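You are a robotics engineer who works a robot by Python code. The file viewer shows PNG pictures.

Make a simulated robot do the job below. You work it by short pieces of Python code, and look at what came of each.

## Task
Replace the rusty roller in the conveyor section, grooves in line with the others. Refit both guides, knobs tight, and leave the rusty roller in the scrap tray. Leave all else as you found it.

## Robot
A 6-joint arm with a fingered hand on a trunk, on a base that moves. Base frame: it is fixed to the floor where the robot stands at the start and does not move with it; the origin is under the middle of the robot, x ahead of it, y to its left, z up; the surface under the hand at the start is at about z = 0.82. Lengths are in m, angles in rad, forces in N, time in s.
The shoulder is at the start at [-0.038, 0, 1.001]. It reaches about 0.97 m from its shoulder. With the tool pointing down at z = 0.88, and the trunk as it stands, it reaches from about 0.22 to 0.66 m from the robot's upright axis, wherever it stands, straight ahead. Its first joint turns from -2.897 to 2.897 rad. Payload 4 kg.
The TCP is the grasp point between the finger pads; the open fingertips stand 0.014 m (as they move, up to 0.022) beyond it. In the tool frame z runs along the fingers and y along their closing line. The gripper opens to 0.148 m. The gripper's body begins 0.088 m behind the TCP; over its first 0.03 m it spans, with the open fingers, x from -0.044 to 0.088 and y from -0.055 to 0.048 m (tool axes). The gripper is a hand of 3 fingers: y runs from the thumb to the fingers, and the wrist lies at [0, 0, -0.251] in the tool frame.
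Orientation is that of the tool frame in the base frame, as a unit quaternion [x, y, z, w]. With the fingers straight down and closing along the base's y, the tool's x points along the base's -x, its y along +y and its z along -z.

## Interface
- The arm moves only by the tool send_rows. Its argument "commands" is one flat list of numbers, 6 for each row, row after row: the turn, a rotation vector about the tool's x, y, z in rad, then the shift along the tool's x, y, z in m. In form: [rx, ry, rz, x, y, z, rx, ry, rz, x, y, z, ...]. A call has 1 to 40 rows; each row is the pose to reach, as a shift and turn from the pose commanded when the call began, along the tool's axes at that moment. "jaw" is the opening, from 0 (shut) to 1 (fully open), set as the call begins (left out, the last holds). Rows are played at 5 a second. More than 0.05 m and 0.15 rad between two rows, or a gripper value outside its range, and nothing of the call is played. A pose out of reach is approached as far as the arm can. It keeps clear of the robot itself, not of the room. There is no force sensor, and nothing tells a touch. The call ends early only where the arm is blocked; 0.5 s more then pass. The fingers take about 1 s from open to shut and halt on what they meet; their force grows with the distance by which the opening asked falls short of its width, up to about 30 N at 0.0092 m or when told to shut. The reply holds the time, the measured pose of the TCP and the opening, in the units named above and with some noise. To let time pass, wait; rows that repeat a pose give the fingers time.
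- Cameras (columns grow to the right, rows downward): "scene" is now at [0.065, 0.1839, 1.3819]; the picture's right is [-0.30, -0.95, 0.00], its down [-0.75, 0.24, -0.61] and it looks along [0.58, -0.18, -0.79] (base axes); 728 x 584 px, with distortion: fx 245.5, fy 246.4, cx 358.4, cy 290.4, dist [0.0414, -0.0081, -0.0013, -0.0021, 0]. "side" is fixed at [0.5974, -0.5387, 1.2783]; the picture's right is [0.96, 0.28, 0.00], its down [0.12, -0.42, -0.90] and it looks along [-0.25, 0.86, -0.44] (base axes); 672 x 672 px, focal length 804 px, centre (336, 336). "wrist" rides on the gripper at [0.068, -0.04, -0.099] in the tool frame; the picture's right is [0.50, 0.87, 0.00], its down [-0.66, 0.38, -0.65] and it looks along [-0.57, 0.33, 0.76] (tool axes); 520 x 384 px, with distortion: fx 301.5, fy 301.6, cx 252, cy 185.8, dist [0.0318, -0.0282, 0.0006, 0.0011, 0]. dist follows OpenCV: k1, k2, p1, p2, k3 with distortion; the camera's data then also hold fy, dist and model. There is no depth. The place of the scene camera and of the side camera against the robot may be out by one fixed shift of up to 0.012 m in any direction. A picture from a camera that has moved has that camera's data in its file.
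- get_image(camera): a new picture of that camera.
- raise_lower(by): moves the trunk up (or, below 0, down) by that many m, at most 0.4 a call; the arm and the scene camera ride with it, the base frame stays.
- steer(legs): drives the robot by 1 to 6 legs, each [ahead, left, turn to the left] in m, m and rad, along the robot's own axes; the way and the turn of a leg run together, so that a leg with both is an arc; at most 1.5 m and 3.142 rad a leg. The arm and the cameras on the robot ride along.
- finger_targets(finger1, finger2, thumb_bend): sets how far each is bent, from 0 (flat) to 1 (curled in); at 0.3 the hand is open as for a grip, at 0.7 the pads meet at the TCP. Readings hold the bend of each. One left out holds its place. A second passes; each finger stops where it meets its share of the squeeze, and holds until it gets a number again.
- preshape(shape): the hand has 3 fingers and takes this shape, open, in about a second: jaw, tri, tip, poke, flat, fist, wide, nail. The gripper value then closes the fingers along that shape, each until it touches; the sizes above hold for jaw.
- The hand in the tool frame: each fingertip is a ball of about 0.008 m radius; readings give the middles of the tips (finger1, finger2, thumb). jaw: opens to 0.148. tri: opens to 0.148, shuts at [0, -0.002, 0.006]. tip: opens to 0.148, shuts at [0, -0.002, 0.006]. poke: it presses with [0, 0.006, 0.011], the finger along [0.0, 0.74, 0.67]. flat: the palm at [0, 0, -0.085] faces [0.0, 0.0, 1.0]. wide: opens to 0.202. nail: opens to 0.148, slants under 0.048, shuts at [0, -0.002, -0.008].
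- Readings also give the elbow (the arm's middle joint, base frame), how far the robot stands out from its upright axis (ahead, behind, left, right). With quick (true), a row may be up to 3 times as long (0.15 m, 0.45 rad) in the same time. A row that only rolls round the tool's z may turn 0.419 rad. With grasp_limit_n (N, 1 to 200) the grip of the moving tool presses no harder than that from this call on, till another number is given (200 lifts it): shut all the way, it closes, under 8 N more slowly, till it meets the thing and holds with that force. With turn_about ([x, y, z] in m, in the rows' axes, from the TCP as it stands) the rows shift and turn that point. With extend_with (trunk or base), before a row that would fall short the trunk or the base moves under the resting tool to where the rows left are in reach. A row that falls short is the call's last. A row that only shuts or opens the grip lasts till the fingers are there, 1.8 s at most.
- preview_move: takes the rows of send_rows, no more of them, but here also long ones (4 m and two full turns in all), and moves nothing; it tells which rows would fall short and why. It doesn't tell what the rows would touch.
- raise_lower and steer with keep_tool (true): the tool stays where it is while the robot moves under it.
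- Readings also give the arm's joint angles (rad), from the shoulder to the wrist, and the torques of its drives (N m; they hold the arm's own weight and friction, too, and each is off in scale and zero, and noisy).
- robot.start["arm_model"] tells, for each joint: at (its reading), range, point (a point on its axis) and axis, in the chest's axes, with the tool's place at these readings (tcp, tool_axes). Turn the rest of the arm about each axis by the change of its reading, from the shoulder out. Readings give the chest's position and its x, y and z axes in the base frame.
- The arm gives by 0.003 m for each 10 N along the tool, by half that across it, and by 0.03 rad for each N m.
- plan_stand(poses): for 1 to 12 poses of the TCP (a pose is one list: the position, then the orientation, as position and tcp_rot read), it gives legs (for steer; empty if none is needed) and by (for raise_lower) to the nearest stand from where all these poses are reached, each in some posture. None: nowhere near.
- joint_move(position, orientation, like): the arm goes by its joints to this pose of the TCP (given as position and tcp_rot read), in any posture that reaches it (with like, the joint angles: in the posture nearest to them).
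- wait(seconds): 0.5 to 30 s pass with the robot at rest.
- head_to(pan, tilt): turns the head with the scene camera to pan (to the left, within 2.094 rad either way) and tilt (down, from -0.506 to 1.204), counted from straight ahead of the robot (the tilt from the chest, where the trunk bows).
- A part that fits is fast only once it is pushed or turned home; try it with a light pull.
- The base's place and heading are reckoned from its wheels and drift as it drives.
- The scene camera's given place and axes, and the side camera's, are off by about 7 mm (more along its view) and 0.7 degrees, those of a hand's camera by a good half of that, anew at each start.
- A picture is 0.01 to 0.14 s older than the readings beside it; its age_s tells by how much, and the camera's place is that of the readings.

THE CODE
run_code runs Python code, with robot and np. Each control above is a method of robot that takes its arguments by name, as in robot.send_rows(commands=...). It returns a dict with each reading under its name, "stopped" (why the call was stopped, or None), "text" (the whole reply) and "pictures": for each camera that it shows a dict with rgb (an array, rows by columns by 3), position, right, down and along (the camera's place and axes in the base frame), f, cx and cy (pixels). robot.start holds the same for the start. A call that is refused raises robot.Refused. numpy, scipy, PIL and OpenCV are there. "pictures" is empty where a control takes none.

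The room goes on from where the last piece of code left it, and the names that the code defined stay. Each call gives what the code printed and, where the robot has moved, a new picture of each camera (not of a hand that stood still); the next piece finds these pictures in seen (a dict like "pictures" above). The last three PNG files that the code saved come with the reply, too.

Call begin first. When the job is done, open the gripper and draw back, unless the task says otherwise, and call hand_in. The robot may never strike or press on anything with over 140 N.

Request:
begin()

```text
The code runs in /workdir/runs/start0.
time: 0.0
position: [0.4001, 0.2042, 1.0159]
tcp_rot: [0.0, 1.0, 0.0, 0.001]
grip_width: 0.1481
shape: jaw
bend: [0.3, 0.3, 0.3]
fingertips: [[0.0711, 0.0404, 0.0061], [-0.0709, 0.0403, 0.006], [-0.0002, -0.0825, 0.0059]]
joint angles: [-0.497, 0.119, 0.0, 1.621, -0.099, 1.229, -1.049]
joint torques: [-1.38, -11.47, 0.02, -8.84, -0.09, -0.04, 0.0]
elbow: [0.1043, 0.0376, 1.3448]
trunk travel left (down, up): [-0.15, 0.167]
robot x, y, heading: [0.0018, -0.0016, -0.002]
stands out: [0.483, 0.316, 0.352, 0.26]
chest position: [-0.0668, 0.0, 1.0064]
chest axes: [[0.9806, 0.0, -0.196], [0.0, 1.0, 0.0], [0.196, 0.0, 0.9806]]
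head pan, tilt: [-0.305, 0.913]
at 0 s; pictures: scene, wrist, side
```

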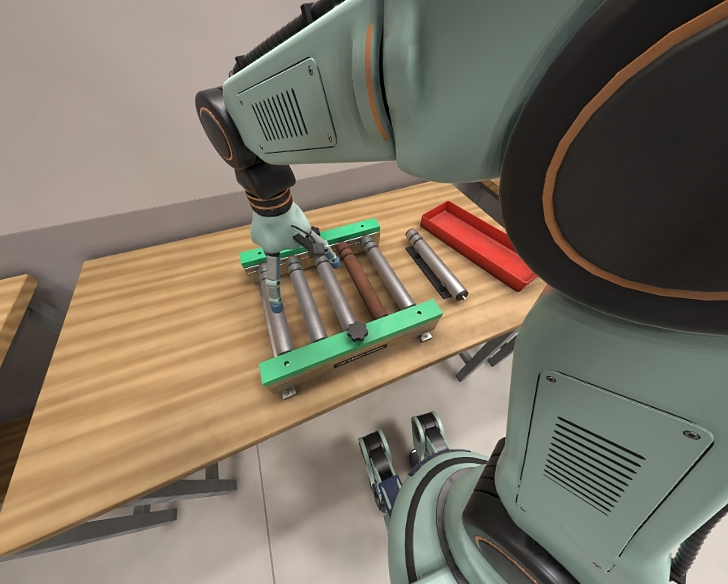

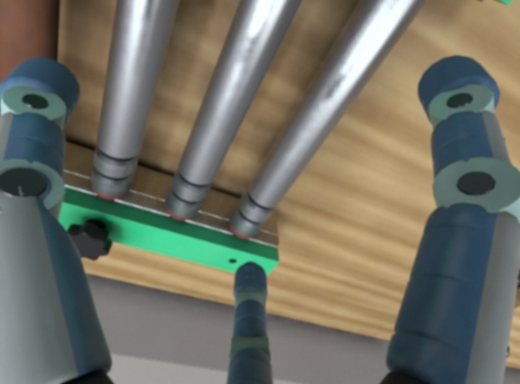

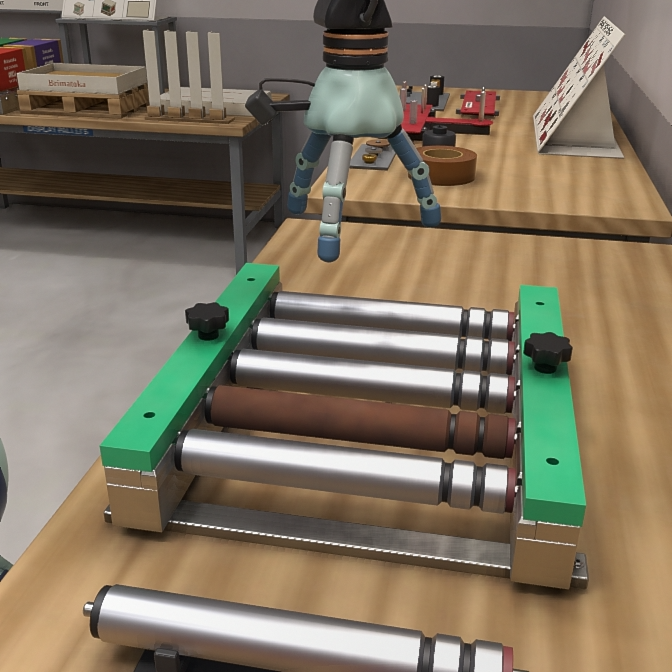

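```python
import numpy as np, cv2, os
from PIL import Image
print(robot.start.keys())
for k,v in robot.start.items():
    if k not in('pictures',): print(k, v if k!='text' else '')
P=robot.start['pictures']
for c,p in P.items():
    print(c,{k:(v if k!='rgb' else v.shape) for k,v in p.items()})
def crop(p,x0,y0,x1,y1,s,name):
    im=p['rgb'] if isinstance(p,dict) else p
    im=np.asarray(im).astype(np.uint8)[y0:y1,x0:x1]
    im=cv2.resize(im,None,fx=s,fy=s,interpolation=cv2.INTER_CUBIC)
    Image.fromarray(im).save(name)
crop(P['scene'],220,180,560,420,4,'a.png')
crop(P['side'],60,240,620,672,2.4,'b.png')
```

```text
dict_keys(['stopped', 'text', 'time', 'position', 'tcp_rot', 'grip_width', 'shape', 'bend', 'fingertips', 'joint angles', 'joint torques', 'elbow', 'trunk travel left (down, up)', 'robot x, y, heading', 'stands out', 'chest position', 'chest axes', 'head pan, tilt', 'pictures', 'arm_model'])
stopped None
text 
time 0.0
position [0.4001, 0.2042, 1.0159]
tcp_rot [0.0, 1.0, 0.0, 0.001]
grip_width 0.1481
shape jaw
bend [0.3, 0.3, 0.3]
fingertips [[0.0711, 0.0404, 0.0061], [-0.0709, 0.0403, 0.006], [-0.0002, -0.0825, 0.0059]]
joint angles [-0.497, 0.119, 0.0, 1.621, -0.099, 1.229, -1.049]
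joint torques [-1.38, -11.47, 0.02, -8.84, -0.09, -0.04, 0.0]
elbow [0.1043, 0.0376, 1.3448]
trunk travel left (down, up) [-0.15, 0.167]
robot x, y, heading [0.0018, -0.0016, -0.002]
stands out [0.483, 0.316, 0.352, 0.26]
chest position [-0.0668, 0.0, 1.0064]
chest axes [[0.9806, 0.0, -0.196], [0.0, 1.0, 0.0], [0.196, 0.0, 0.9806]]
head pan, tilt [-0.305, 0.913]
arm_model {'at': [-0.4969, 0.11921, 0.0, 1.62141, -0.09948, 1.22854, -1.04859], 'range': [[-2.86234, 2.86234], [-1.46608, 2.05949], [0.0, 0.0], [0.03491, 2.56563], [-2.86234, 2.86234], [-2.00713, 2.00713], [-3.00197, 3.00197]], 'point': [[0.03, 0.0, -0.1675], [0.03, 0.0, 0.0], [0.0418, 0.0064, 0.1115], [0.1023, 0.0392, 0.3672], [0.2038, 0.0943, 0.386], [0.4074, 0.2047, 0.3463], [0.4212, 0.2047, 0.2776]], 'axis': [[0.0, 0.0, -1.0], [-0.4767, 0.8791, 0.0], [0.0, 0.0, 0.0], [-0.4767, 0.8791, 0.0], [0.8664, 0.4698, -0.169], [-0.4891, 0.8667, -0.0979], [0.1962, -0.0001, -0.9806]], 'slides': [False, False, False, False, False, False, False], 'tcp': [0.4566, 0.2047, 0.1005], 'tool_axes': [[-0.9806, 0.0, -0.1962], [0.0, 1.0, -0.0001], [0.1962, -0.0001, -0.9806]]}
scene {'position': array([0.065 , 0.1839, 1.3819]), 'right': array([-0.3001, -0.9539,  0.    ]), 'down': array([-0.7546,  0.2374, -0.6117]), 'along': array([ 0.5835, -0.1836, -0.7911]), 'f': 245.5, 'cx': 358.4, 'cy': 290.4, 'fy': 246.4, 'dist': array([ 0.0414, -0.0081, -0.0013, -0.0021,  0.    ]), 'model': 'radial', 'age_s': 0.02, 'rgb': (584, 728, 3)}
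wrist {'position': array([0.3332, 0.1635, 1.1156]), 'right': array([-5.003e-01,  8.658e-01,  2.000e-04]), 'down': array([0.6554, 0.3786, 0.6536]), 'along': array([ 0.5659,  0.3271, -0.7569]), 'f': 301.5, 'cx': 252.0, 'cy': 185.8, 'fy': 301.6, 'dist': array([ 0.0318, -0.0282,  0.0006,  0.0011,  0.    ]), 'model': 'radial', 'age_s': 0.019, 'rgb': (384, 520, 3)}
side {'position': array([ 0.5974, -0.5387,  1.2783]), 'right': array([0.9603, 0.279 , 0.    ]), 'down': array([ 0.123 , -0.4232, -0.8977]), 'along': array([-0.2505,  0.862 , -0.4407]), 'f': 803.9, 'cx': 336.0, 'cy': 336.0, 'age_s': 0.088, 'rgb': (672, 672, 3)}
at 0 s; pictures: a.png, b.png
```

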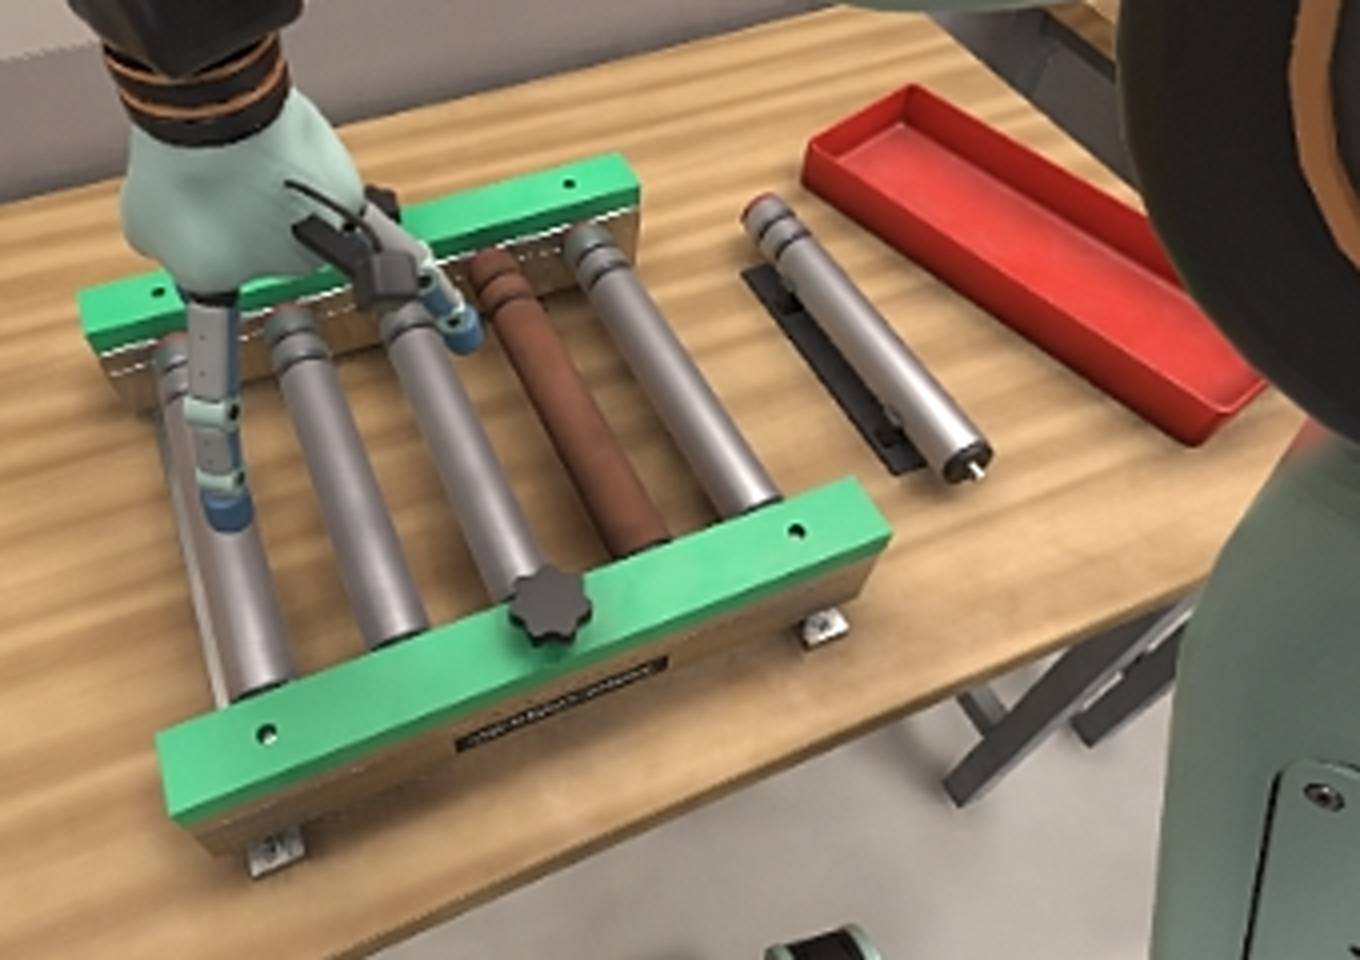

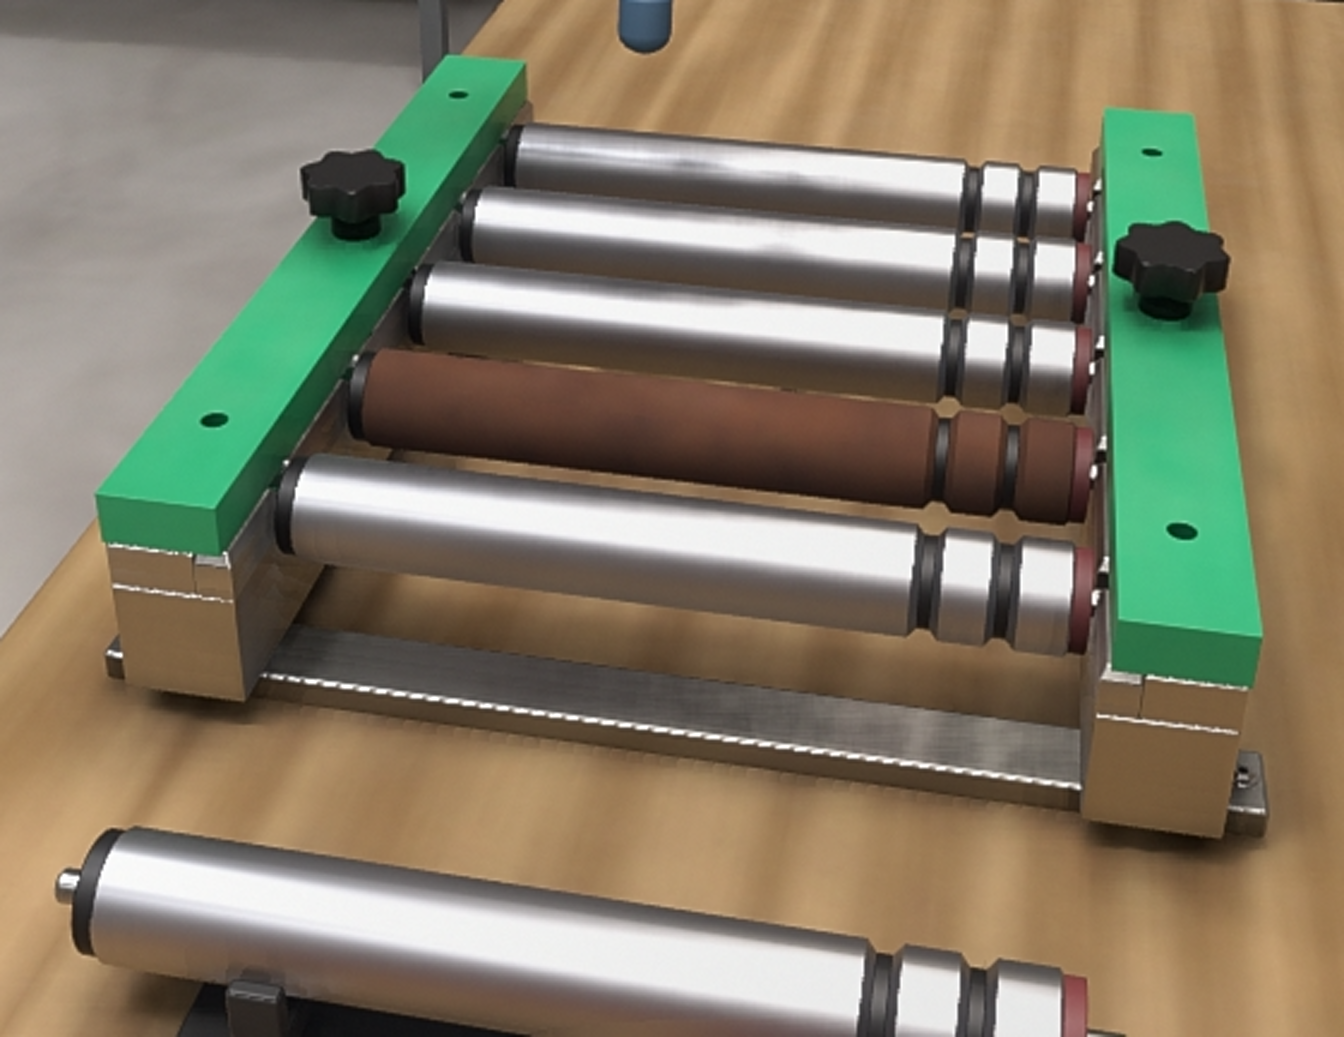

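```python
from scipy.spatial.transform import Rotation as Rot
np.set_printoptions(precision=4,suppress=True)
def Kd(p):
    K=np.array([[p['f'],0,p['cx']],[0,p.get('fy',p['f']),p['cy']],[0,0,1.]])
    d=np.array(p.get('dist',np.zeros(5)),float)
    return K,d
def Rc(p): return np.array([p['right'],p['down'],p['along']],float).T
def ray(p,u,v):
    K,d=Kd(p)
    x=cv2.undistortPointsIter(np.array([[[u,v]]],float),K,d,None,None,(3,50,1e-10))[0,0]
    r=Rc(p)@np.array([x[0],x[1],1.]); return np.array(p['position'],float),r/np.linalg.norm(r)
def onz(p,u,v,z):
    o,r=ray(p,u,v); return o+r*(z-o[2])/r[2]
def proj(p,X):
    K,d=Kd(p); X=np.atleast_2d(np.array(X,float))
    Xc=(X-np.array(p['position']))@Rc(p)
    return cv2.projectPoints(Xc,np.zeros(3),np.zeros(3),K,d)[0][:,0]
def tri(obs):
    A=np.zeros((3,3));b=np.zeros(3);rs=[]
    for p,u,v in obs:
        o,r=ray(p,u,v);M=np.eye(3)-np.outer(r,r);A+=M;b+=M@o;rs.append((o,M))
    X=np.linalg.solve(A,b)
    return X,np.array([np.linalg.norm(M@(X-o)) for o,M in rs])
S0=P['scene'];D0=P['side'];W0=P['wrist']
def sc(x,y): return (S0,220+(x+.5)/4-.5,180+(y+.5)/4-.5)
def sd(x,y): return (D0,60+(x+.5)/2.4-.5,240+(y+.5)/2.4-.5)
pts={'nearholeR':(sc(796,531),sd(214,420)),'nearholeL':(sc(266,735),sd(458,95)),'farholeR':(sc(569,184),sd(1181,531)),'farholeL':(sc(158,292),sd(1152,152)),
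'nearknob':(sc(551,602),sd(352,168)),
'n_in_R':(sc(853,476),sd(217,510)),'n_out_R':(sc(892,533),sd(96,494)),'n_in_L':(sc(157,737),sd(526,63)),'n_out_L':(sc(171,818),sd(446,55)),
'f_in_R':(sc(641,184),sd(1118,621)),'f_out_R':(sc(622,152),sd(1262,636)),'f_in_L':(sc(85,334),sd(1105,109)),'f_out_L':(sc(79,292),sd(1194,113)),
'spare_near_pin':(sc(979,474),sd(60,886))}
for k,o in pts.items(): print(k,*tri(o))
```

```text
nearholeR [ 0.2962 -0.0325  0.9282] [0.0072 0.0072]
nearholeL [0.2683 0.2574 0.9329] [0.0046 0.0046]
farholeR [ 0.6171 -0.0039  0.9271] [0.0055 0.0055]
farholeL [0.5888 0.287  0.9304] [0.0035 0.0035]
nearknob [0.281  0.1141 0.958 ] [0.005 0.005]
n_in_R [ 0.3216 -0.08    0.9267] [0.0064 0.0064]
n_out_R [ 0.2806 -0.0828  0.9267] [0.0072 0.0072]
n_in_L [0.284  0.306  0.9324] [0.0035 0.0035]
n_out_L [0.2436 0.3016 0.934 ] [0.0039 0.0039]
f_in_R [ 0.6019 -0.0546  0.9262] [0.006 0.006]
f_out_R [ 0.6418 -0.0531  0.9274] [0.0047 0.0047]
f_in_L [0.5643 0.3326 0.9301] [0.0033 0.0033]
f_out_L [0.6044 0.3354 0.9309] [0.0024 0.0024]
spare_near_pin [ 0.3283 -0.19    0.873 ] [0.0094 0.0094]
at 0 s; pictures: none, as the robot has not moved
```

```python
import pickle,time
st={'p':np.array(robot.start['position']),'R':Rot.from_quat(robot.start['tcp_rot']),'last':robot.start}
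def sync(r=None):
    r=r or st['last']
    st['p']=np.array(r['position']);st['R']=Rot.from_quat(r['tcp_rot'])
def Rdown(yaw):  # yaw: rotation about base z of the start orientation
    return Rot.from_euler('z',yaw)*Rot.from_quat([0,1,0,0])
def yawof(R):
    y=R.apply([0,1,0]); return np.arctan2(-y[0],y[1])
def brief(r):
    R=Rot.from_quat(r['tcp_rot']); 
    e=(R*st['R'].inv()).as_rotvec()
    print('t',r['time'],'pos',np.array(r['position']),'dpos(mm)',np.round((np.array(r['position'])-st['p'])*1000,1),'yaw',round(np.degrees(yawof(R)),1),'drot(deg)',np.round(np.degrees(e),2),'w',r['grip_width'],'bend',r['bend'],'q',r['joint angles'],'STOP:'+str(r['stopped']) if r['stopped'] else '')
def rows_for(poses):
    out=[]
    for p,R in poses:
        out+=list((st['R'].inv()*R).as_rotvec())+list(st['R'].inv().apply(np.array(p)-st['p']))
    return [float(x) for x in out]
def play(poses,quiet=False,**kw):
    r=None
    for i in range(0,len(poses),40):
        ch=poses[i:i+40]
        r=robot.send_rows(commands=rows_for(ch),**kw); kw.pop('jaw',None)
        st['p']=np.array(ch[-1][0],float);st['R']=ch[-1][1];st['last']=r
        if r['stopped']:
            brief(r);print(r['text']);sync(r);raise RuntimeError('stopped: '+str(r['stopped']))
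    if not quiet: brief(r)
    return r
def line(p0,R0,p1,R1,ds=0.03,da=0.12):
    p0=np.array(p0,float);p1=np.array(p1,float)
    rv=(R0.inv()*R1).as_rotvec()
    n=max(1,int(np.ceil(np.linalg.norm(p1-p0)/ds-1e-6)),int(np.ceil(np.linalg.norm(rv)/da-1e-6)))
    return [(p0+(p1-p0)*k/n,R0*Rot.from_rotvec(rv*k/n)) for k in range(1,n+1)]
def move(p=None,R=None,ds=0.03,da=0.12,**kw):
    p=st['p'] if p is None else p; R=st['R'] if R is None else R
    return play(line(st['p'],st['R'],p,R,ds,da),**kw)
def rel(d,**kw): return move(st['p']+np.array(d),**kw)
def grip(j,n=3,**kw): return play([(st['p'],st['R'])]*n,jaw=j,**kw)
def prev(p,R):
    r=robot.preview_move(commands=rows_for([(p,R)])); return r['text']
def shot(c='wrist'):
    r=robot.get_image(camera=c); return r['pictures'][c]
r=rel([0,0,0.05])
print(r['text'])
for j in [0.8,0.6,0.5,0.4,0.3,0.2,0.1,0.0,1.0]:
    r=grip(j,quiet=True); print(j,r['grip_width'],r['bend'],r['fingertips'])
```

```text
t 0.9 pos [0.4001 0.2036 1.0649] dpos(mm) [ 0.  -0.6 -1. ] yaw -0.0 drot(deg) [0. 0. 0.] w 0.1481 bend [0.3, 0.3, 0.3] q [-0.51, 0.096, 0.0, 1.51, -0.098, 1.363, -1.049] 
time: 0.9
position: [0.4001, 0.2036, 1.0649]
tcp_rot: [0.0, 1.0, 0.0, 0.001]
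grip_width: 0.1481
shape: jaw
bend: [0.3, 0.3, 0.3]
fingertips: [[0.0711, 0.0404, 0.0061], [-0.0709, 0.0403, 0.006], [-0.0002, -0.0825, 0.0059]]
joint angles: [-0.51, 0.096, 0.0, 1.51, -0.098, 1.363, -1.049]
joint torques: [-0.79, -10.92, 0.21, -9.03, 0.02, 0.05, -0.02]
elbow: [0.0969, 0.0342, 1.3503]
joints allow a turn about the tool's z of: [4.014, -1.92]
trunk travel left (down, up): [-0.15, 0.167]
robot x, y, heading: [0.0018, -0.0016, -0.002]
stands out: [0.483, 0.316, 0.352, 0.26]
chest position: [-0.0668, 0.0001, 1.0064]
chest axes: [[0.9806, 0.0, -0.196], [0.0, 1.0, -0.0001], [0.196, 0.0001, 0.9806]]
head pan, tilt: [-0.305, 0.913]
0.8 0.1162 [0.38, 0.38, 0.39] [[0.058, 0.0328, 0.006], [-0.058, 0.0331, 0.0063], [0.0003, -0.0669, 0.0065]]
0.6 0.0888 [0.46, 0.46, 0.46] [[0.0443, 0.0259, 0.0067], [-0.045, 0.0261, 0.0058], [-0.0006, -0.0522, 0.0067]]
0.5 0.0729 [0.5, 0.5, 0.5] [[0.0386, 0.0229, 0.0065], [-0.0387, 0.0236, 0.0062], [-0.0001, -0.0456, 0.0058]]
0.4 0.0583 [0.54, 0.54, 0.54] [[0.0313, 0.0185, 0.0065], [-0.032, 0.0191, 0.0062], [0.0003, -0.0368, 0.0059]]
0.3 0.0446 [0.58, 0.58, 0.58] [[0.0261, 0.0151, 0.0058], [-0.0259, 0.0149, 0.0053], [-0.0002, -0.0299, 0.0059]]
0.2 0.0292 [0.62, 0.62, 0.62] [[0.0188, 0.0109, 0.0063], [-0.0202, 0.0117, 0.0061], [0.0003, -0.0221, 0.0055]]
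0.1 0.0151 [0.67, 0.67, 0.66] [[0.0135, 0.0069, 0.0055], [-0.0115, 0.007, 0.0045], [-0.0006, -0.0143, 0.0049]]
0.0 0.0 [0.71, 0.71, 0.7] [[0.0049, 0.0026, 0.0053], [-0.005, 0.003, 0.0046], [-0.0002, -0.005, 0.0053]]
1.0 0.1474 [0.3, 0.3, 0.3] [[0.0707, 0.0408, 0.0057], [-0.0706, 0.0404, 0.0059], [0.0001, -0.0821, 0.0055]]
at 13 s; pictures: scene, wrist, side
```

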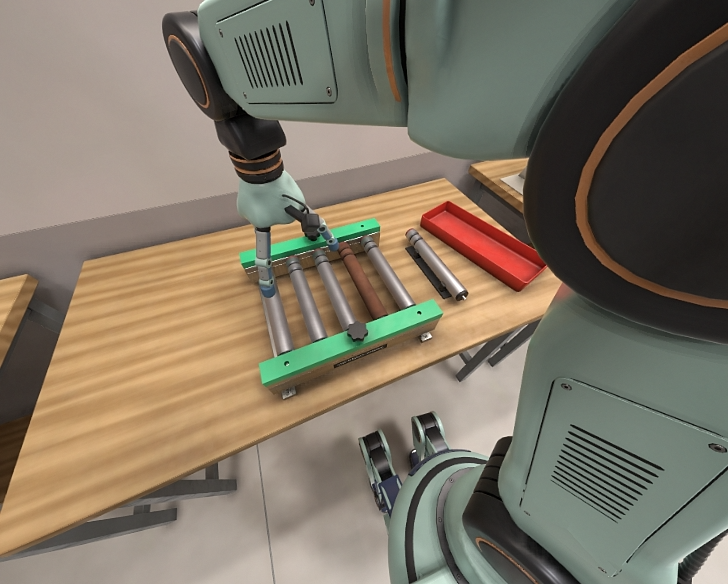

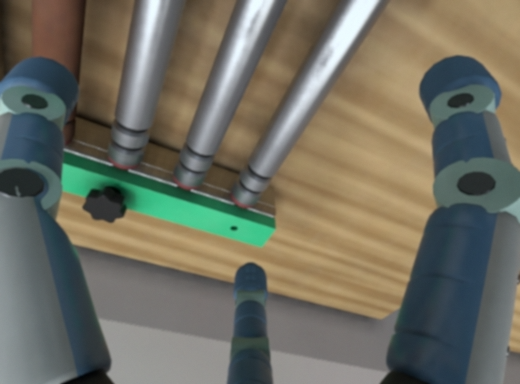

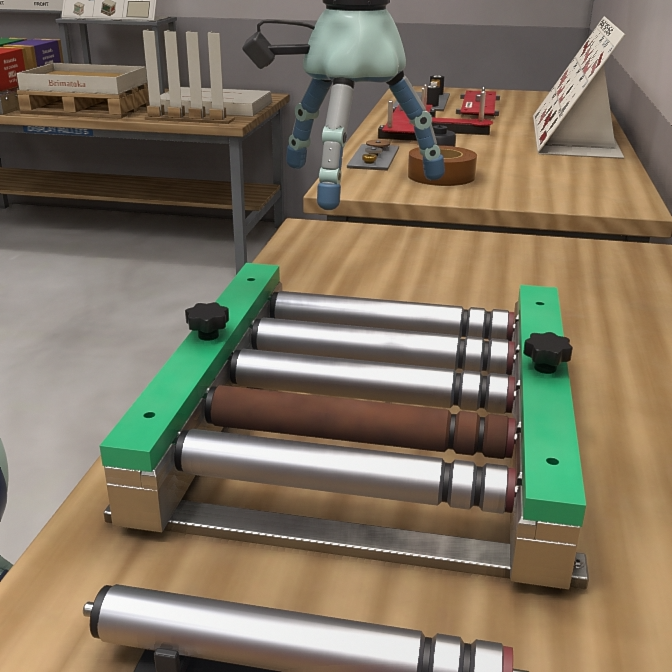

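```python
V={}
def snap(name,cams=('wrist',)):
    for c in cams:
        p=shot(c); p['tcp']=(np.array(st['last']['position']),st['last']['tcp_rot'])
        V[name+'_'+c[0:2]]=p
    return V[name+'_'+cams[0][0:2]]
def save(p,name,s=2):
    im=np.asarray(p['rgb']).astype(np.uint8)
    Image.fromarray(cv2.resize(im,None,fx=s,fy=s,interpolation=cv2.INTER_CUBIC)).save(name)
d=np.radians
for p,y in [([0.22,0.11,1.02],-25),([0.25,0.11,1.05],-25),([0.603,0.14,1.02],-25),([0.603,0.14,0.95],-25),([0.62,0.14,1.06],-25),([0.45,-0.2,1.0],5),([0.45,-0.36,1.0],5)]:
    print(p,y,prev(p,Rdown(d(y))))
```

```text
[0.22, 0.11, 1.02] -25 every row is in reach
fingertips at the last pose, as now bent (base frame): [[0.173, 0.178, 1.014], [0.302, 0.118, 1.014], [0.186, 0.036, 1.014]]
[0.25, 0.11, 1.05] -25 every row is in reach
fingertips at the last pose, as now bent (base frame): [[0.203, 0.178, 1.044], [0.332, 0.118, 1.044], [0.216, 0.036, 1.044]]
[0.603, 0.14, 1.02] -25 every row is in reach
fingertips at the last pose, as now bent (base frame): [[0.556, 0.208, 1.013], [0.685, 0.148, 1.013], [0.569, 0.066, 1.013]]
[0.603, 0.14, 0.95] -25 every row is in reach
fingertips at the last pose, as now bent (base frame): [[0.556, 0.208, 0.943], [0.685, 0.148, 0.943], [0.568, 0.066, 0.943]]
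[0.62, 0.14, 1.06] -25 would fall short: row 1 (row 1: the arm is stretched; short by 0.022 m and 0.035 rad; the last pose is in reach with the trunk moved by 0.15 m; with extend_with the robot looks for a place from which the rows are in reach)
fingertips at the last pose, as now bent (base frame): [[0.573, 0.208, 1.053], [0.702, 0.148, 1.053], [0.586, 0.066, 1.053]]
[0.45, -0.2, 1.0] 5 every row is in reach
fingertips at the last pose, as now bent (base frame): [[0.376, -0.165, 0.994], [0.517, -0.153, 0.994], [0.457, -0.281, 0.994]]
[0.45, -0.36, 1.0] 5 every row is in reach
fingertips at the last pose, as now bent (base frame): [[0.376, -0.325, 0.994], [0.517, -0.313, 0.994], [0.457, -0.441, 0.994]]
at 13 s; pictures: scene, wrist, side
```

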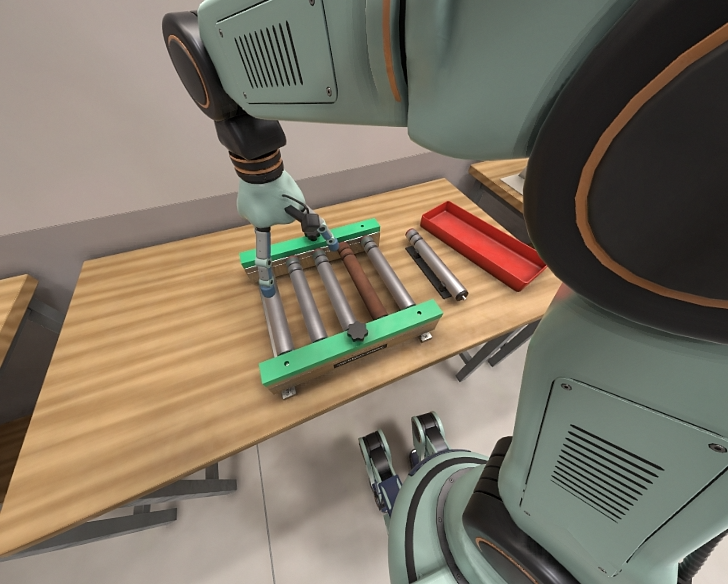

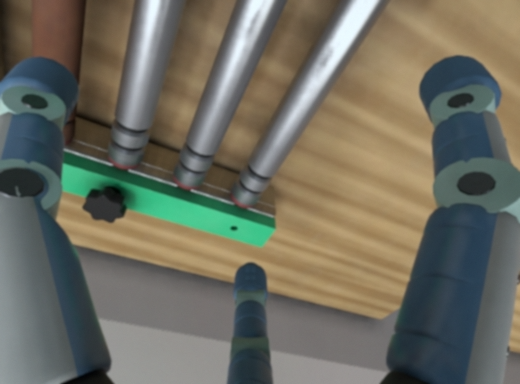

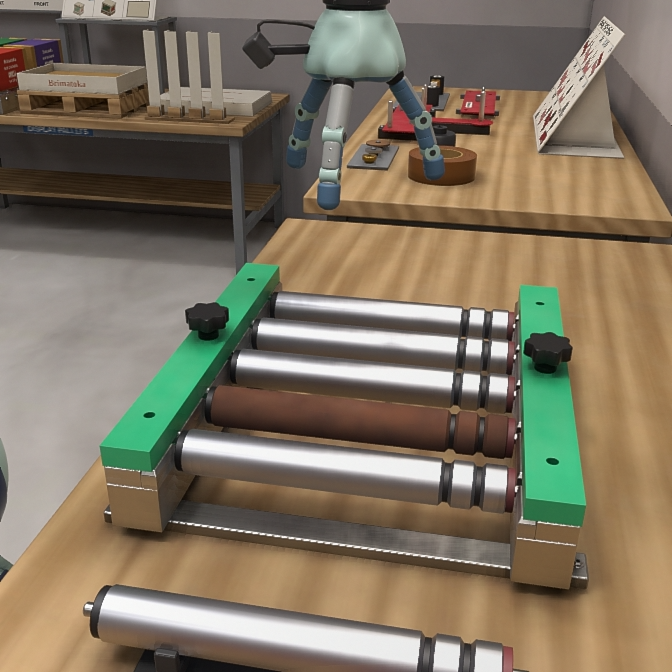

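```python
move([0.25,0.11,1.03],Rdown(d(-25)))
save(snap('n1'),'a.png')
move([0.23,0.11,0.99])
save(snap('n2'),'b.png')
```

```text
t 15.3 pos [0.2503 0.1109 1.0303] dpos(mm) [0.3 0.9 0.3] yaw -25.2 drot(deg) [ 0.2  -0.16 -0.18] w 0.1474 bend [0.3, 0.3, 0.3] q [-0.452, -0.353, 0.0, 2.129, -0.091, 1.187, -0.654] 
t 16.1 pos [0.2301 0.1092 0.9902] dpos(mm) [ 0.1 -0.8  0.2] yaw -25.0 drot(deg) [-0.09  0.14  0.04] w 0.1474 bend [0.3, 0.3, 0.3] q [-0.468, -0.363, 0.0, 2.264, -0.099, 1.066, -0.627]
at 16 s; pictures: scene, wrist, side, a.png, b.png
```

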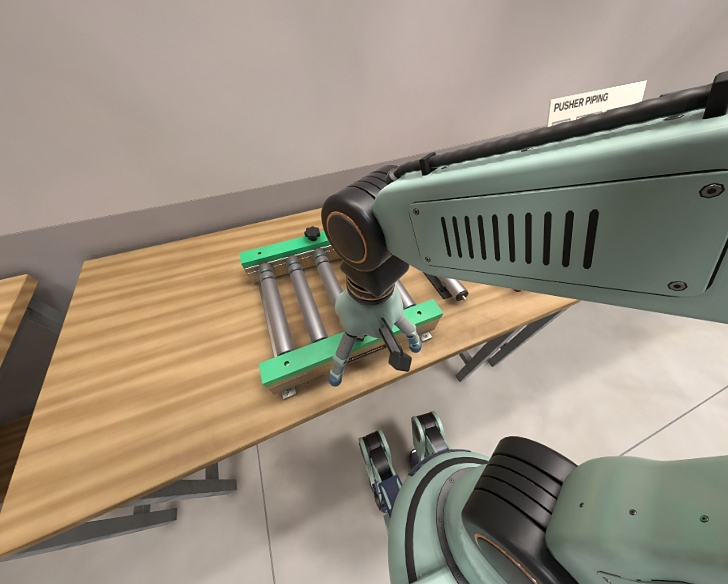

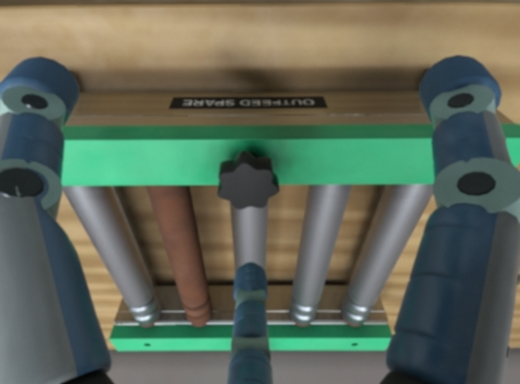

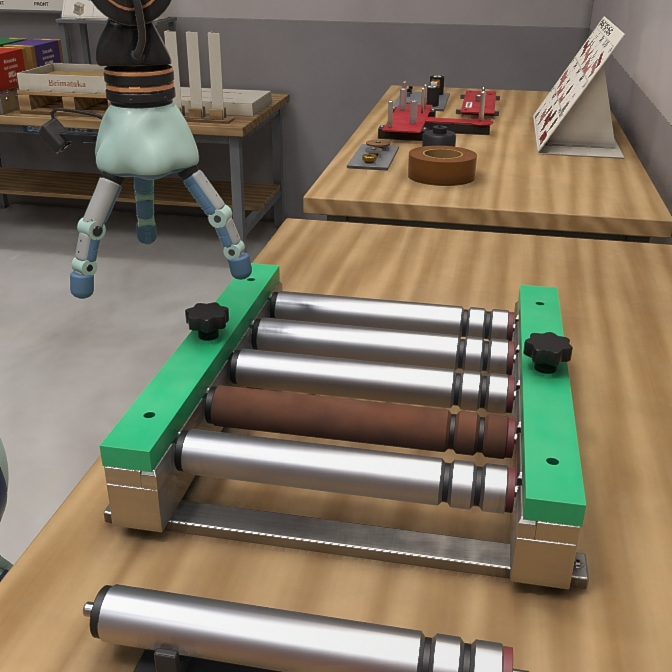

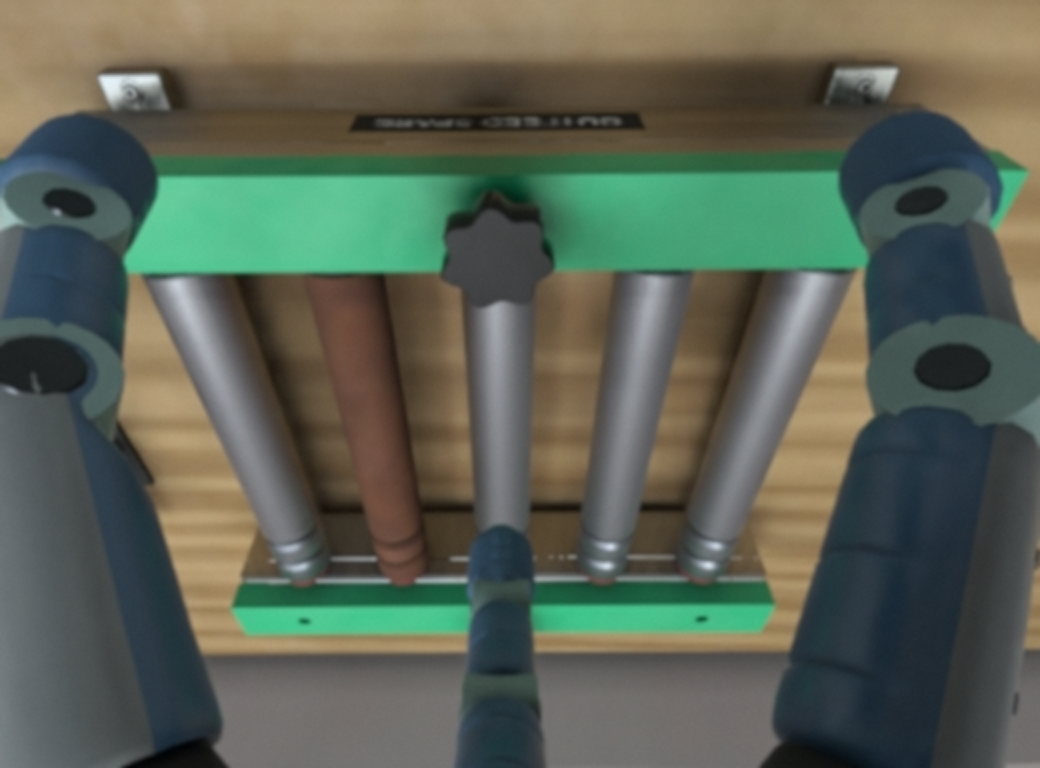

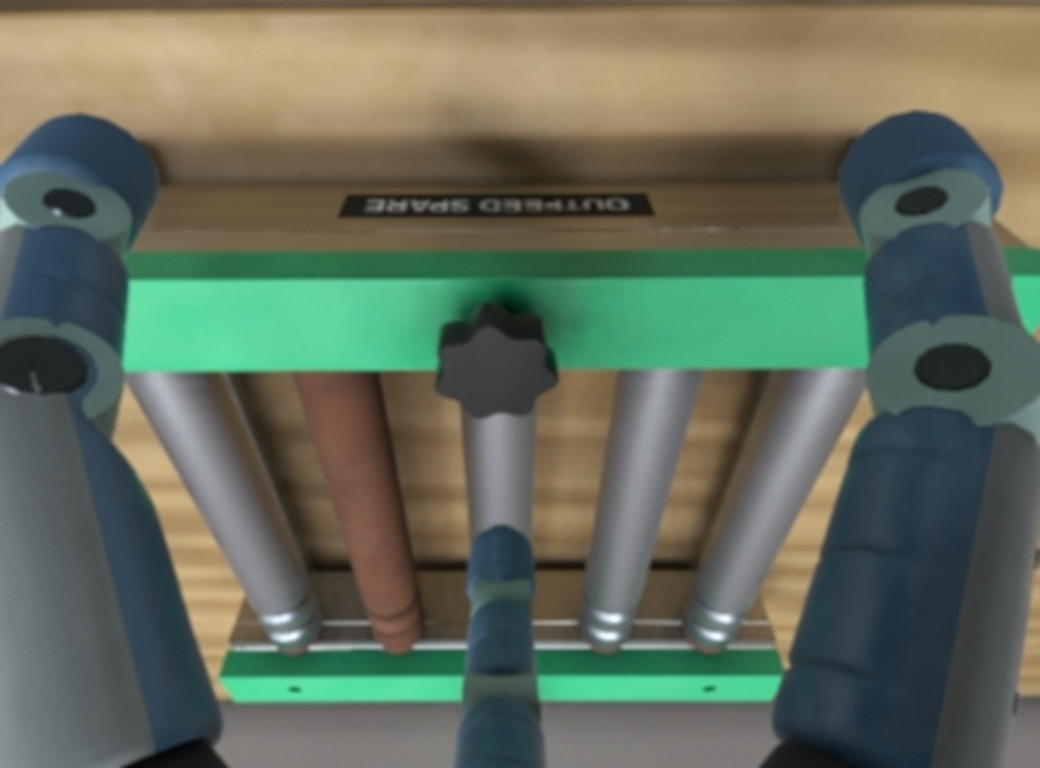

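```python
def montage(names,fn,cols=3,s=1):
    ims=[np.asarray(V[n]['rgb']).astype(np.uint8).copy() for n in names]
    for im,n in zip(ims,names): cv2.putText(im,n,(5,15),0,0.5,(255,255,0),1)
    while len(ims)%cols: ims.append(np.zeros_like(ims[0]))
    M=np.vstack([np.hstack(ims[i:i+cols]) for i in range(0,len(ims),cols)])
    Image.fromarray(cv2.resize(M,None,fx=s,fy=s,interpolation=cv2.INTER_CUBIC)).save(fn)
move([0.25,0.11,1.02],quiet=True)
names=[]
for i,(p,y) in enumerate([([0.28,0.24,1.0],-25),([0.28,0.2,1.02],65),([0.30,0.02,1.02],65),([0.28,-0.03,1.0],-25),([0.29,0.02,1.02],-115),([0.28,0.2,1.02],-115),([0.32,0.22,1.0],-205),([0.34,0.0,1.0],-205),([0.33,0.11,1.03],-205)]):
    # turn in two halves to keep the direction of the turn
    y0=st.get('yaw',-25)
    poses=[]
    n=max(1,int(np.ceil(abs(d(y-y0))/0.12)),int(np.ceil(np.linalg.norm(np.array(p)-st['p'])/0.03)))
    poses=[(st['p']+(np.array(p)-st['p'])*k/n,Rdown(d(y0+(y-y0)*k/n))) for k in range(1,n+1)]
    play(poses); st['yaw']=y
    grip(None,n=1,quiet=True) if False else None
    snap('c%d'%i);names.append('c%d_wr'%i)
montage(names,'a.png')
```

```text
t 18.3 pos [0.279  0.2416 1.0011] dpos(mm) [-1.   1.6  1.1] yaw -25.0 drot(deg) [-0.09  0.14  0.04] w 0.1474 bend [0.3, 0.3, 0.3] q [-0.742, -0.058, 0.0, 1.937, -0.148, 1.122, -0.337] 
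t 21.5 pos [0.2811 0.1994 1.0178] dpos(mm) [ 1.1 -0.6 -2.2] yaw 65.1 drot(deg) [-0.32  0.07  0.09] w 0.1474 bend [0.3, 0.3, 0.3] q [-0.66, -0.145, 0.0, 1.967, -0.133, 1.169, -2.005] 
t 23.3 pos [0.298  0.0217 1.0207] dpos(mm) [-2.   1.7  0.7] yaw 65.1 drot(deg) [0.13 0.22 0.09] w 0.1474 bend [0.3, 0.3, 0.3] q [-0.073, -0.278, 0.0, 2.072, -0.01, 1.155, -2.628] 
t 26.6 pos [ 0.2816 -0.0291  0.9995] dpos(mm) [ 1.6  0.9 -0.5] yaw -24.8 drot(deg) [-0.15  0.39  0.18] w 0.1474 bend [0.3, 0.3, 0.3] q [0.113, -0.307, 0.0, 2.164, 0.023, 1.093, -1.258] 
t 29.8 pos [0.2901 0.0212 1.0202] dpos(mm) [0.1 1.2 0.2] yaw -114.9 drot(deg) [-0.22  0.13  0.09] w 0.1474 bend [0.3, 0.3, 0.3] q [-0.08, -0.302, 0.0, 2.096, -0.023, 1.155, 0.524] 
t 31.6 pos [0.2784 0.2016 1.0199] dpos(mm) [-1.6  1.6 -0.1] yaw -114.9 drot(deg) [-0.1  -0.06  0.09] w 0.1474 bend [0.3, 0.3, 0.3] q [-0.665, -0.145, 0.0, 1.969, -0.134, 1.168, 1.143] 
t 34.8 pos [0.3208 0.2205 0.999 ] dpos(mm) [ 0.8  0.5 -1. ] yaw 155.2 drot(deg) [-0.04  0.36  0.18] w 0.1474 bend [0.3, 0.3, 0.3] q [-0.63, -0.016, 0.0, 1.866, -0.124, 1.138, 2.679] 
t 36.9 pos [ 0.3383 -0.0012  0.9994] dpos(mm) [-1.7 -1.2 -0.6] yaw 155.2 drot(deg) [0.07 0.34 0.18] w 0.1474 bend [0.3, 0.3, 0.3] q [0.003, -0.157, 0.0, 2.002, 0.003, 1.105, 1.997] 
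t 38.2 pos [0.3301 0.1105 1.0293] dpos(mm) [ 0.1  0.5 -0.7] yaw 154.9 drot(deg) [ 0.02  0.11 -0.07] w 0.1474 bend [0.3, 0.3, 0.3] q [-0.347, -0.159, 0.0, 1.925, -0.073, 1.189, 2.377]
at 38 s; pictures: scene, wrist, side, a.png
```

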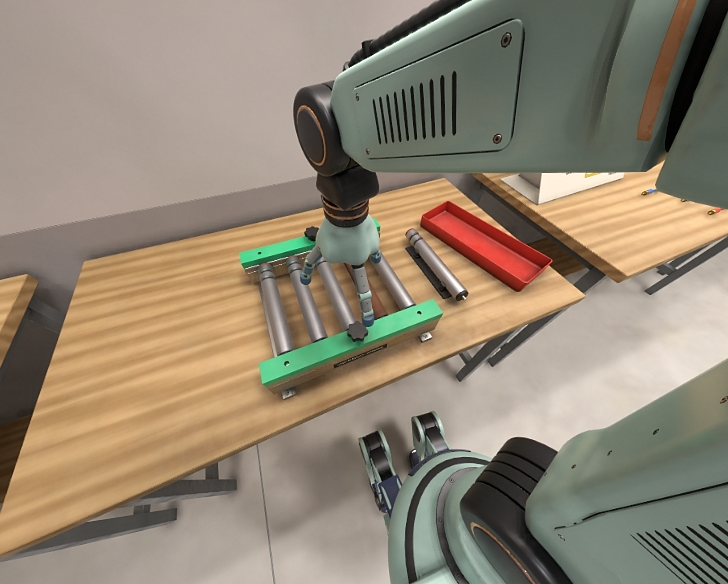

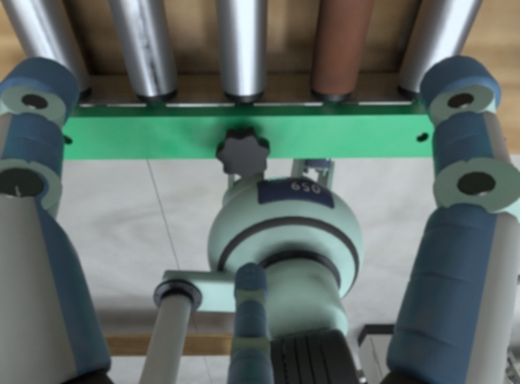

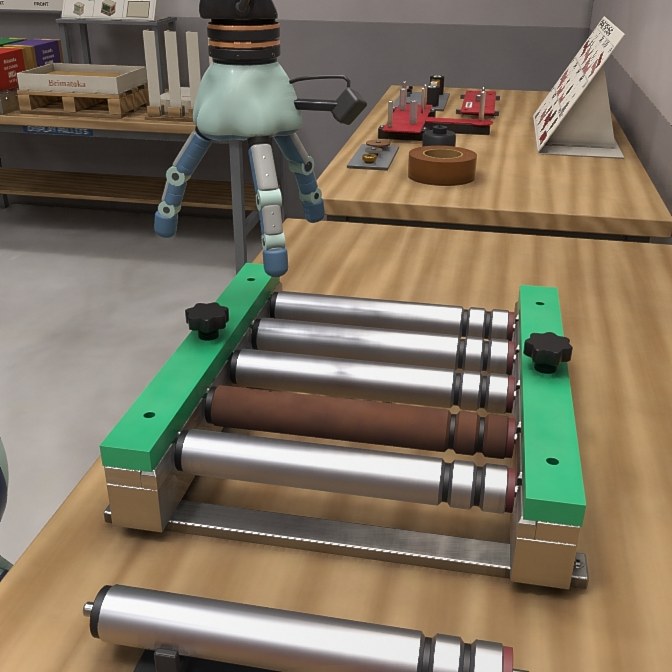

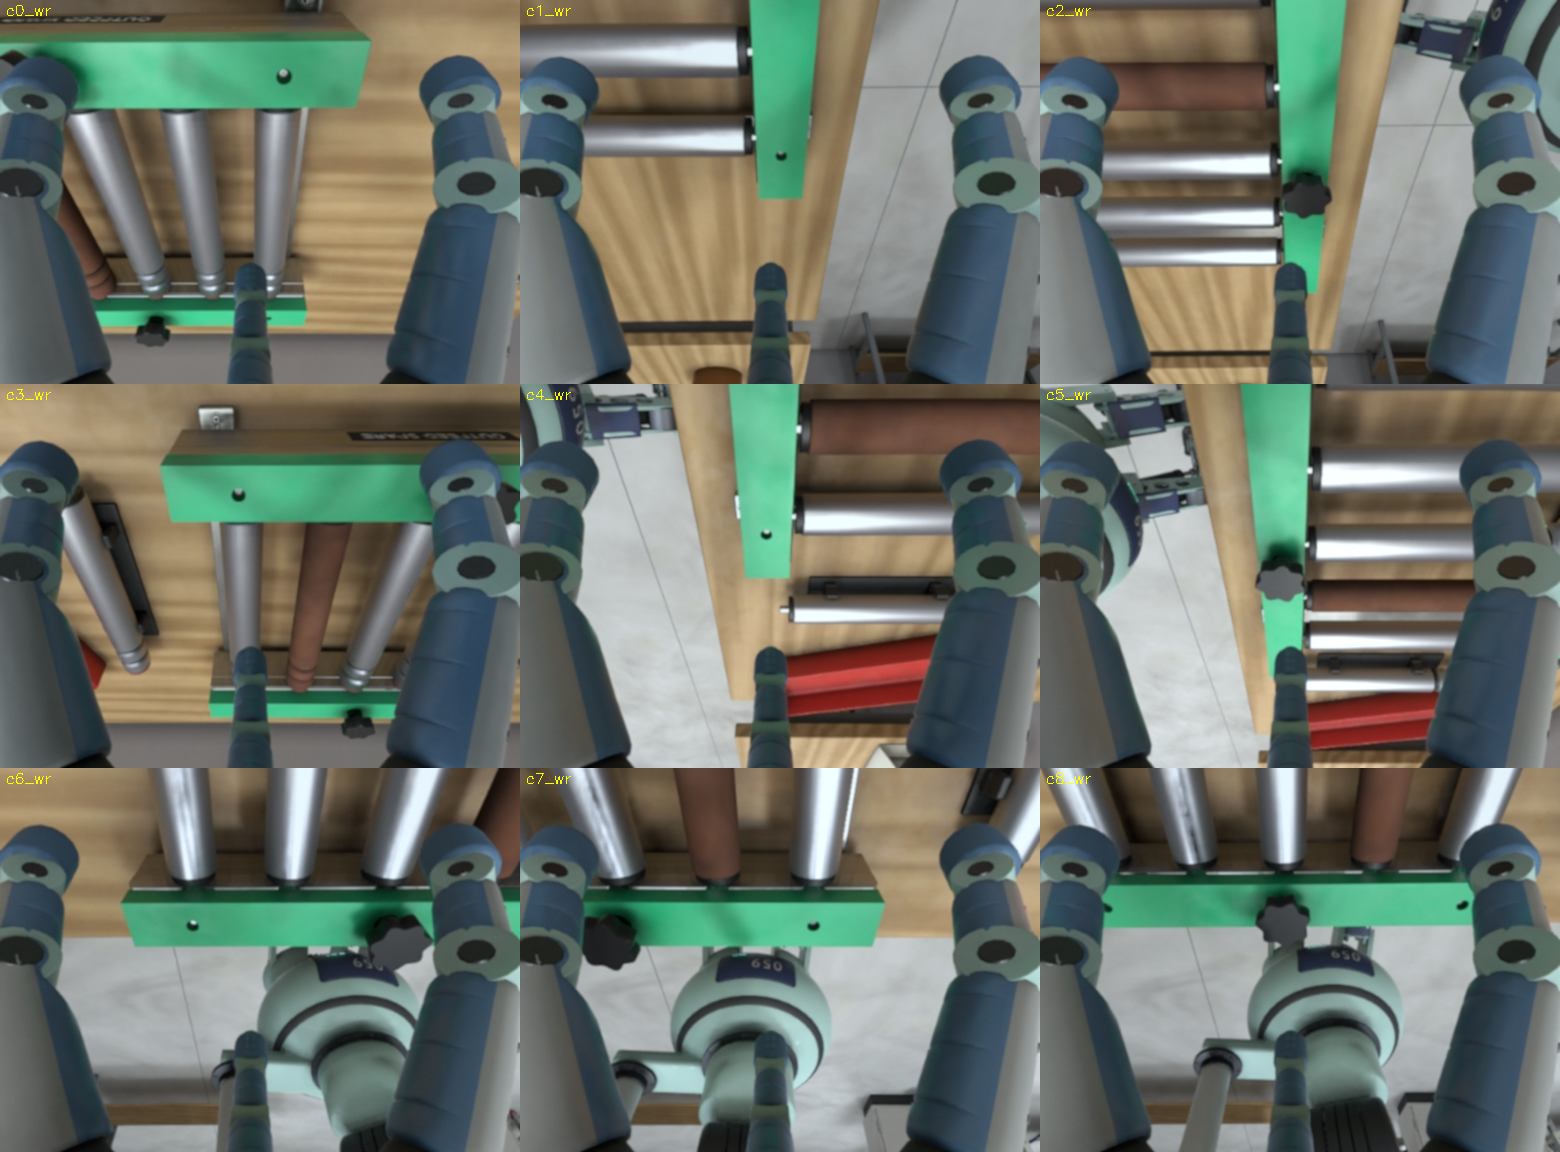

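```python
def go(p=None,y=None,ds=0.03,da=0.12,hold=0,**kw):
    p=st['p'] if p is None else np.array(p,float); y0=st['yaw']; y=y0 if y is None else y
    n=max(1,int(np.ceil(abs(d(y-y0))/da-1e-6)),int(np.ceil(np.linalg.norm(p-st['p'])/ds-1e-6)))
    poses=[(st['p']+(p-st['p'])*k/n,Rdown(d(y0+(y-y0)*k/n))) for k in range(1,n+1)]
    poses+=[poses[-1]]*hold
    try: r=play(poses,**kw)
    except RuntimeError:
        yy=np.degrees(yawof(st['R'])); st['yaw']=yy+360*np.round(((y0+y)/2-yy)/360); raise
    st['yaw']=y
    return r
names=[]
for i,(p,y) in enumerate([([0.58,0.02,1.0],-205),([0.56,0.24,1.0],-205),([0.56,0.2,1.01],-115),([0.59,0.03,1.01],-115),([0.56,0.0,1.0],-25),([0.55,0.13,1.01],-25),([0.53,0.26,1.0],-25),([0.56,0.2,1.01],65),([0.58,0.03,1.01],65)]):
    go(p,y,hold=2)
    snap('f%d'%i);names.append('f%d_wr'%i)
montage(names,'a.png')
```

```text
t 40.5 pos [0.5799 0.0211 1.0001] dpos(mm) [-0.1  1.1  0.1] yaw 154.9 drot(deg) [ 0.14  0.09 -0.07] w 0.1474 bend [0.3, 0.3, 0.3] q [-0.035, 0.504, 0.0, 1.011, -0.003, 1.429, 2.046] 
t 42.7 pos [0.5595 0.2402 0.9989] dpos(mm) [-0.5  0.2 -1.1] yaw 154.9 drot(deg) [ 0.14  0.09 -0.07] w 0.1474 bend [0.3, 0.3, 0.3] q [-0.422, 0.625, 0.0, 0.824, -0.079, 1.511, 2.428] 
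t 45.9 pos [0.5613 0.1991 1.0103] dpos(mm) [ 1.3 -0.9  0.3] yaw -115.2 drot(deg) [ 0.25  0.03 -0.16] w 0.1474 bend [0.3, 0.3, 0.3] q [-0.356, 0.564, 0.0, 0.899, -0.065, 1.494, 0.794] 
t 47.7 pos [0.5904 0.0298 1.0081] dpos(mm) [ 0.4 -0.2 -1.9] yaw -114.8 drot(deg) [-0.12  0.19  0.25] w 0.1474 bend [0.3, 0.3, 0.3] q [-0.052, 0.546, 0.0, 0.911, -0.01, 1.491, 0.485] 
t 50.9 pos [0.5595 0.0009 0.9993] dpos(mm) [-0.5  0.9 -0.7] yaw -25.1 drot(deg) [ 0.2  -0.16 -0.07] w 0.1474 bend [0.3, 0.3, 0.3] q [0.002, 0.431, 0.0, 1.143, 0.005, 1.37, -1.136] 
t 52.4 pos [0.5514 0.1313 1.0108] dpos(mm) [1.4 1.3 0.8] yaw -25.2 drot(deg) [ 0.2  -0.16 -0.18] w 0.1474 bend [0.3, 0.3, 0.3] q [-0.244, 0.449, 0.0, 1.089, -0.045, 1.41, -0.885] 
t 53.9 pos [0.5296 0.2621 0.9988] dpos(mm) [-0.4  2.1 -1.2] yaw -25.2 drot(deg) [ 0.2  -0.16 -0.18] w 0.1474 bend [0.3, 0.3, 0.3] q [-0.475, 0.546, 0.0, 0.974, -0.089, 1.443, -0.653] 
t 57.2 pos [0.5608 0.1996 1.009 ] dpos(mm) [ 0.8 -0.4 -1. ] yaw 64.9 drot(deg) [ 0.04  0.16 -0.07] w 0.1474 bend [0.3, 0.3, 0.3] q [-0.356, 0.565, 0.0, 0.895, -0.066, 1.499, -2.349] 
t 59.0 pos [0.5793 0.0301 1.0099] dpos(mm) [-0.7  0.1 -0.1] yaw 64.8 drot(deg) [ 0.1   0.06 -0.16] w 0.1474 bend [0.3, 0.3, 0.3] q [-0.052, 0.508, 0.0, 0.979, -0.007, 1.461, -2.651]
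at 59 s; pictures: scene, wrist, side, a.png
```

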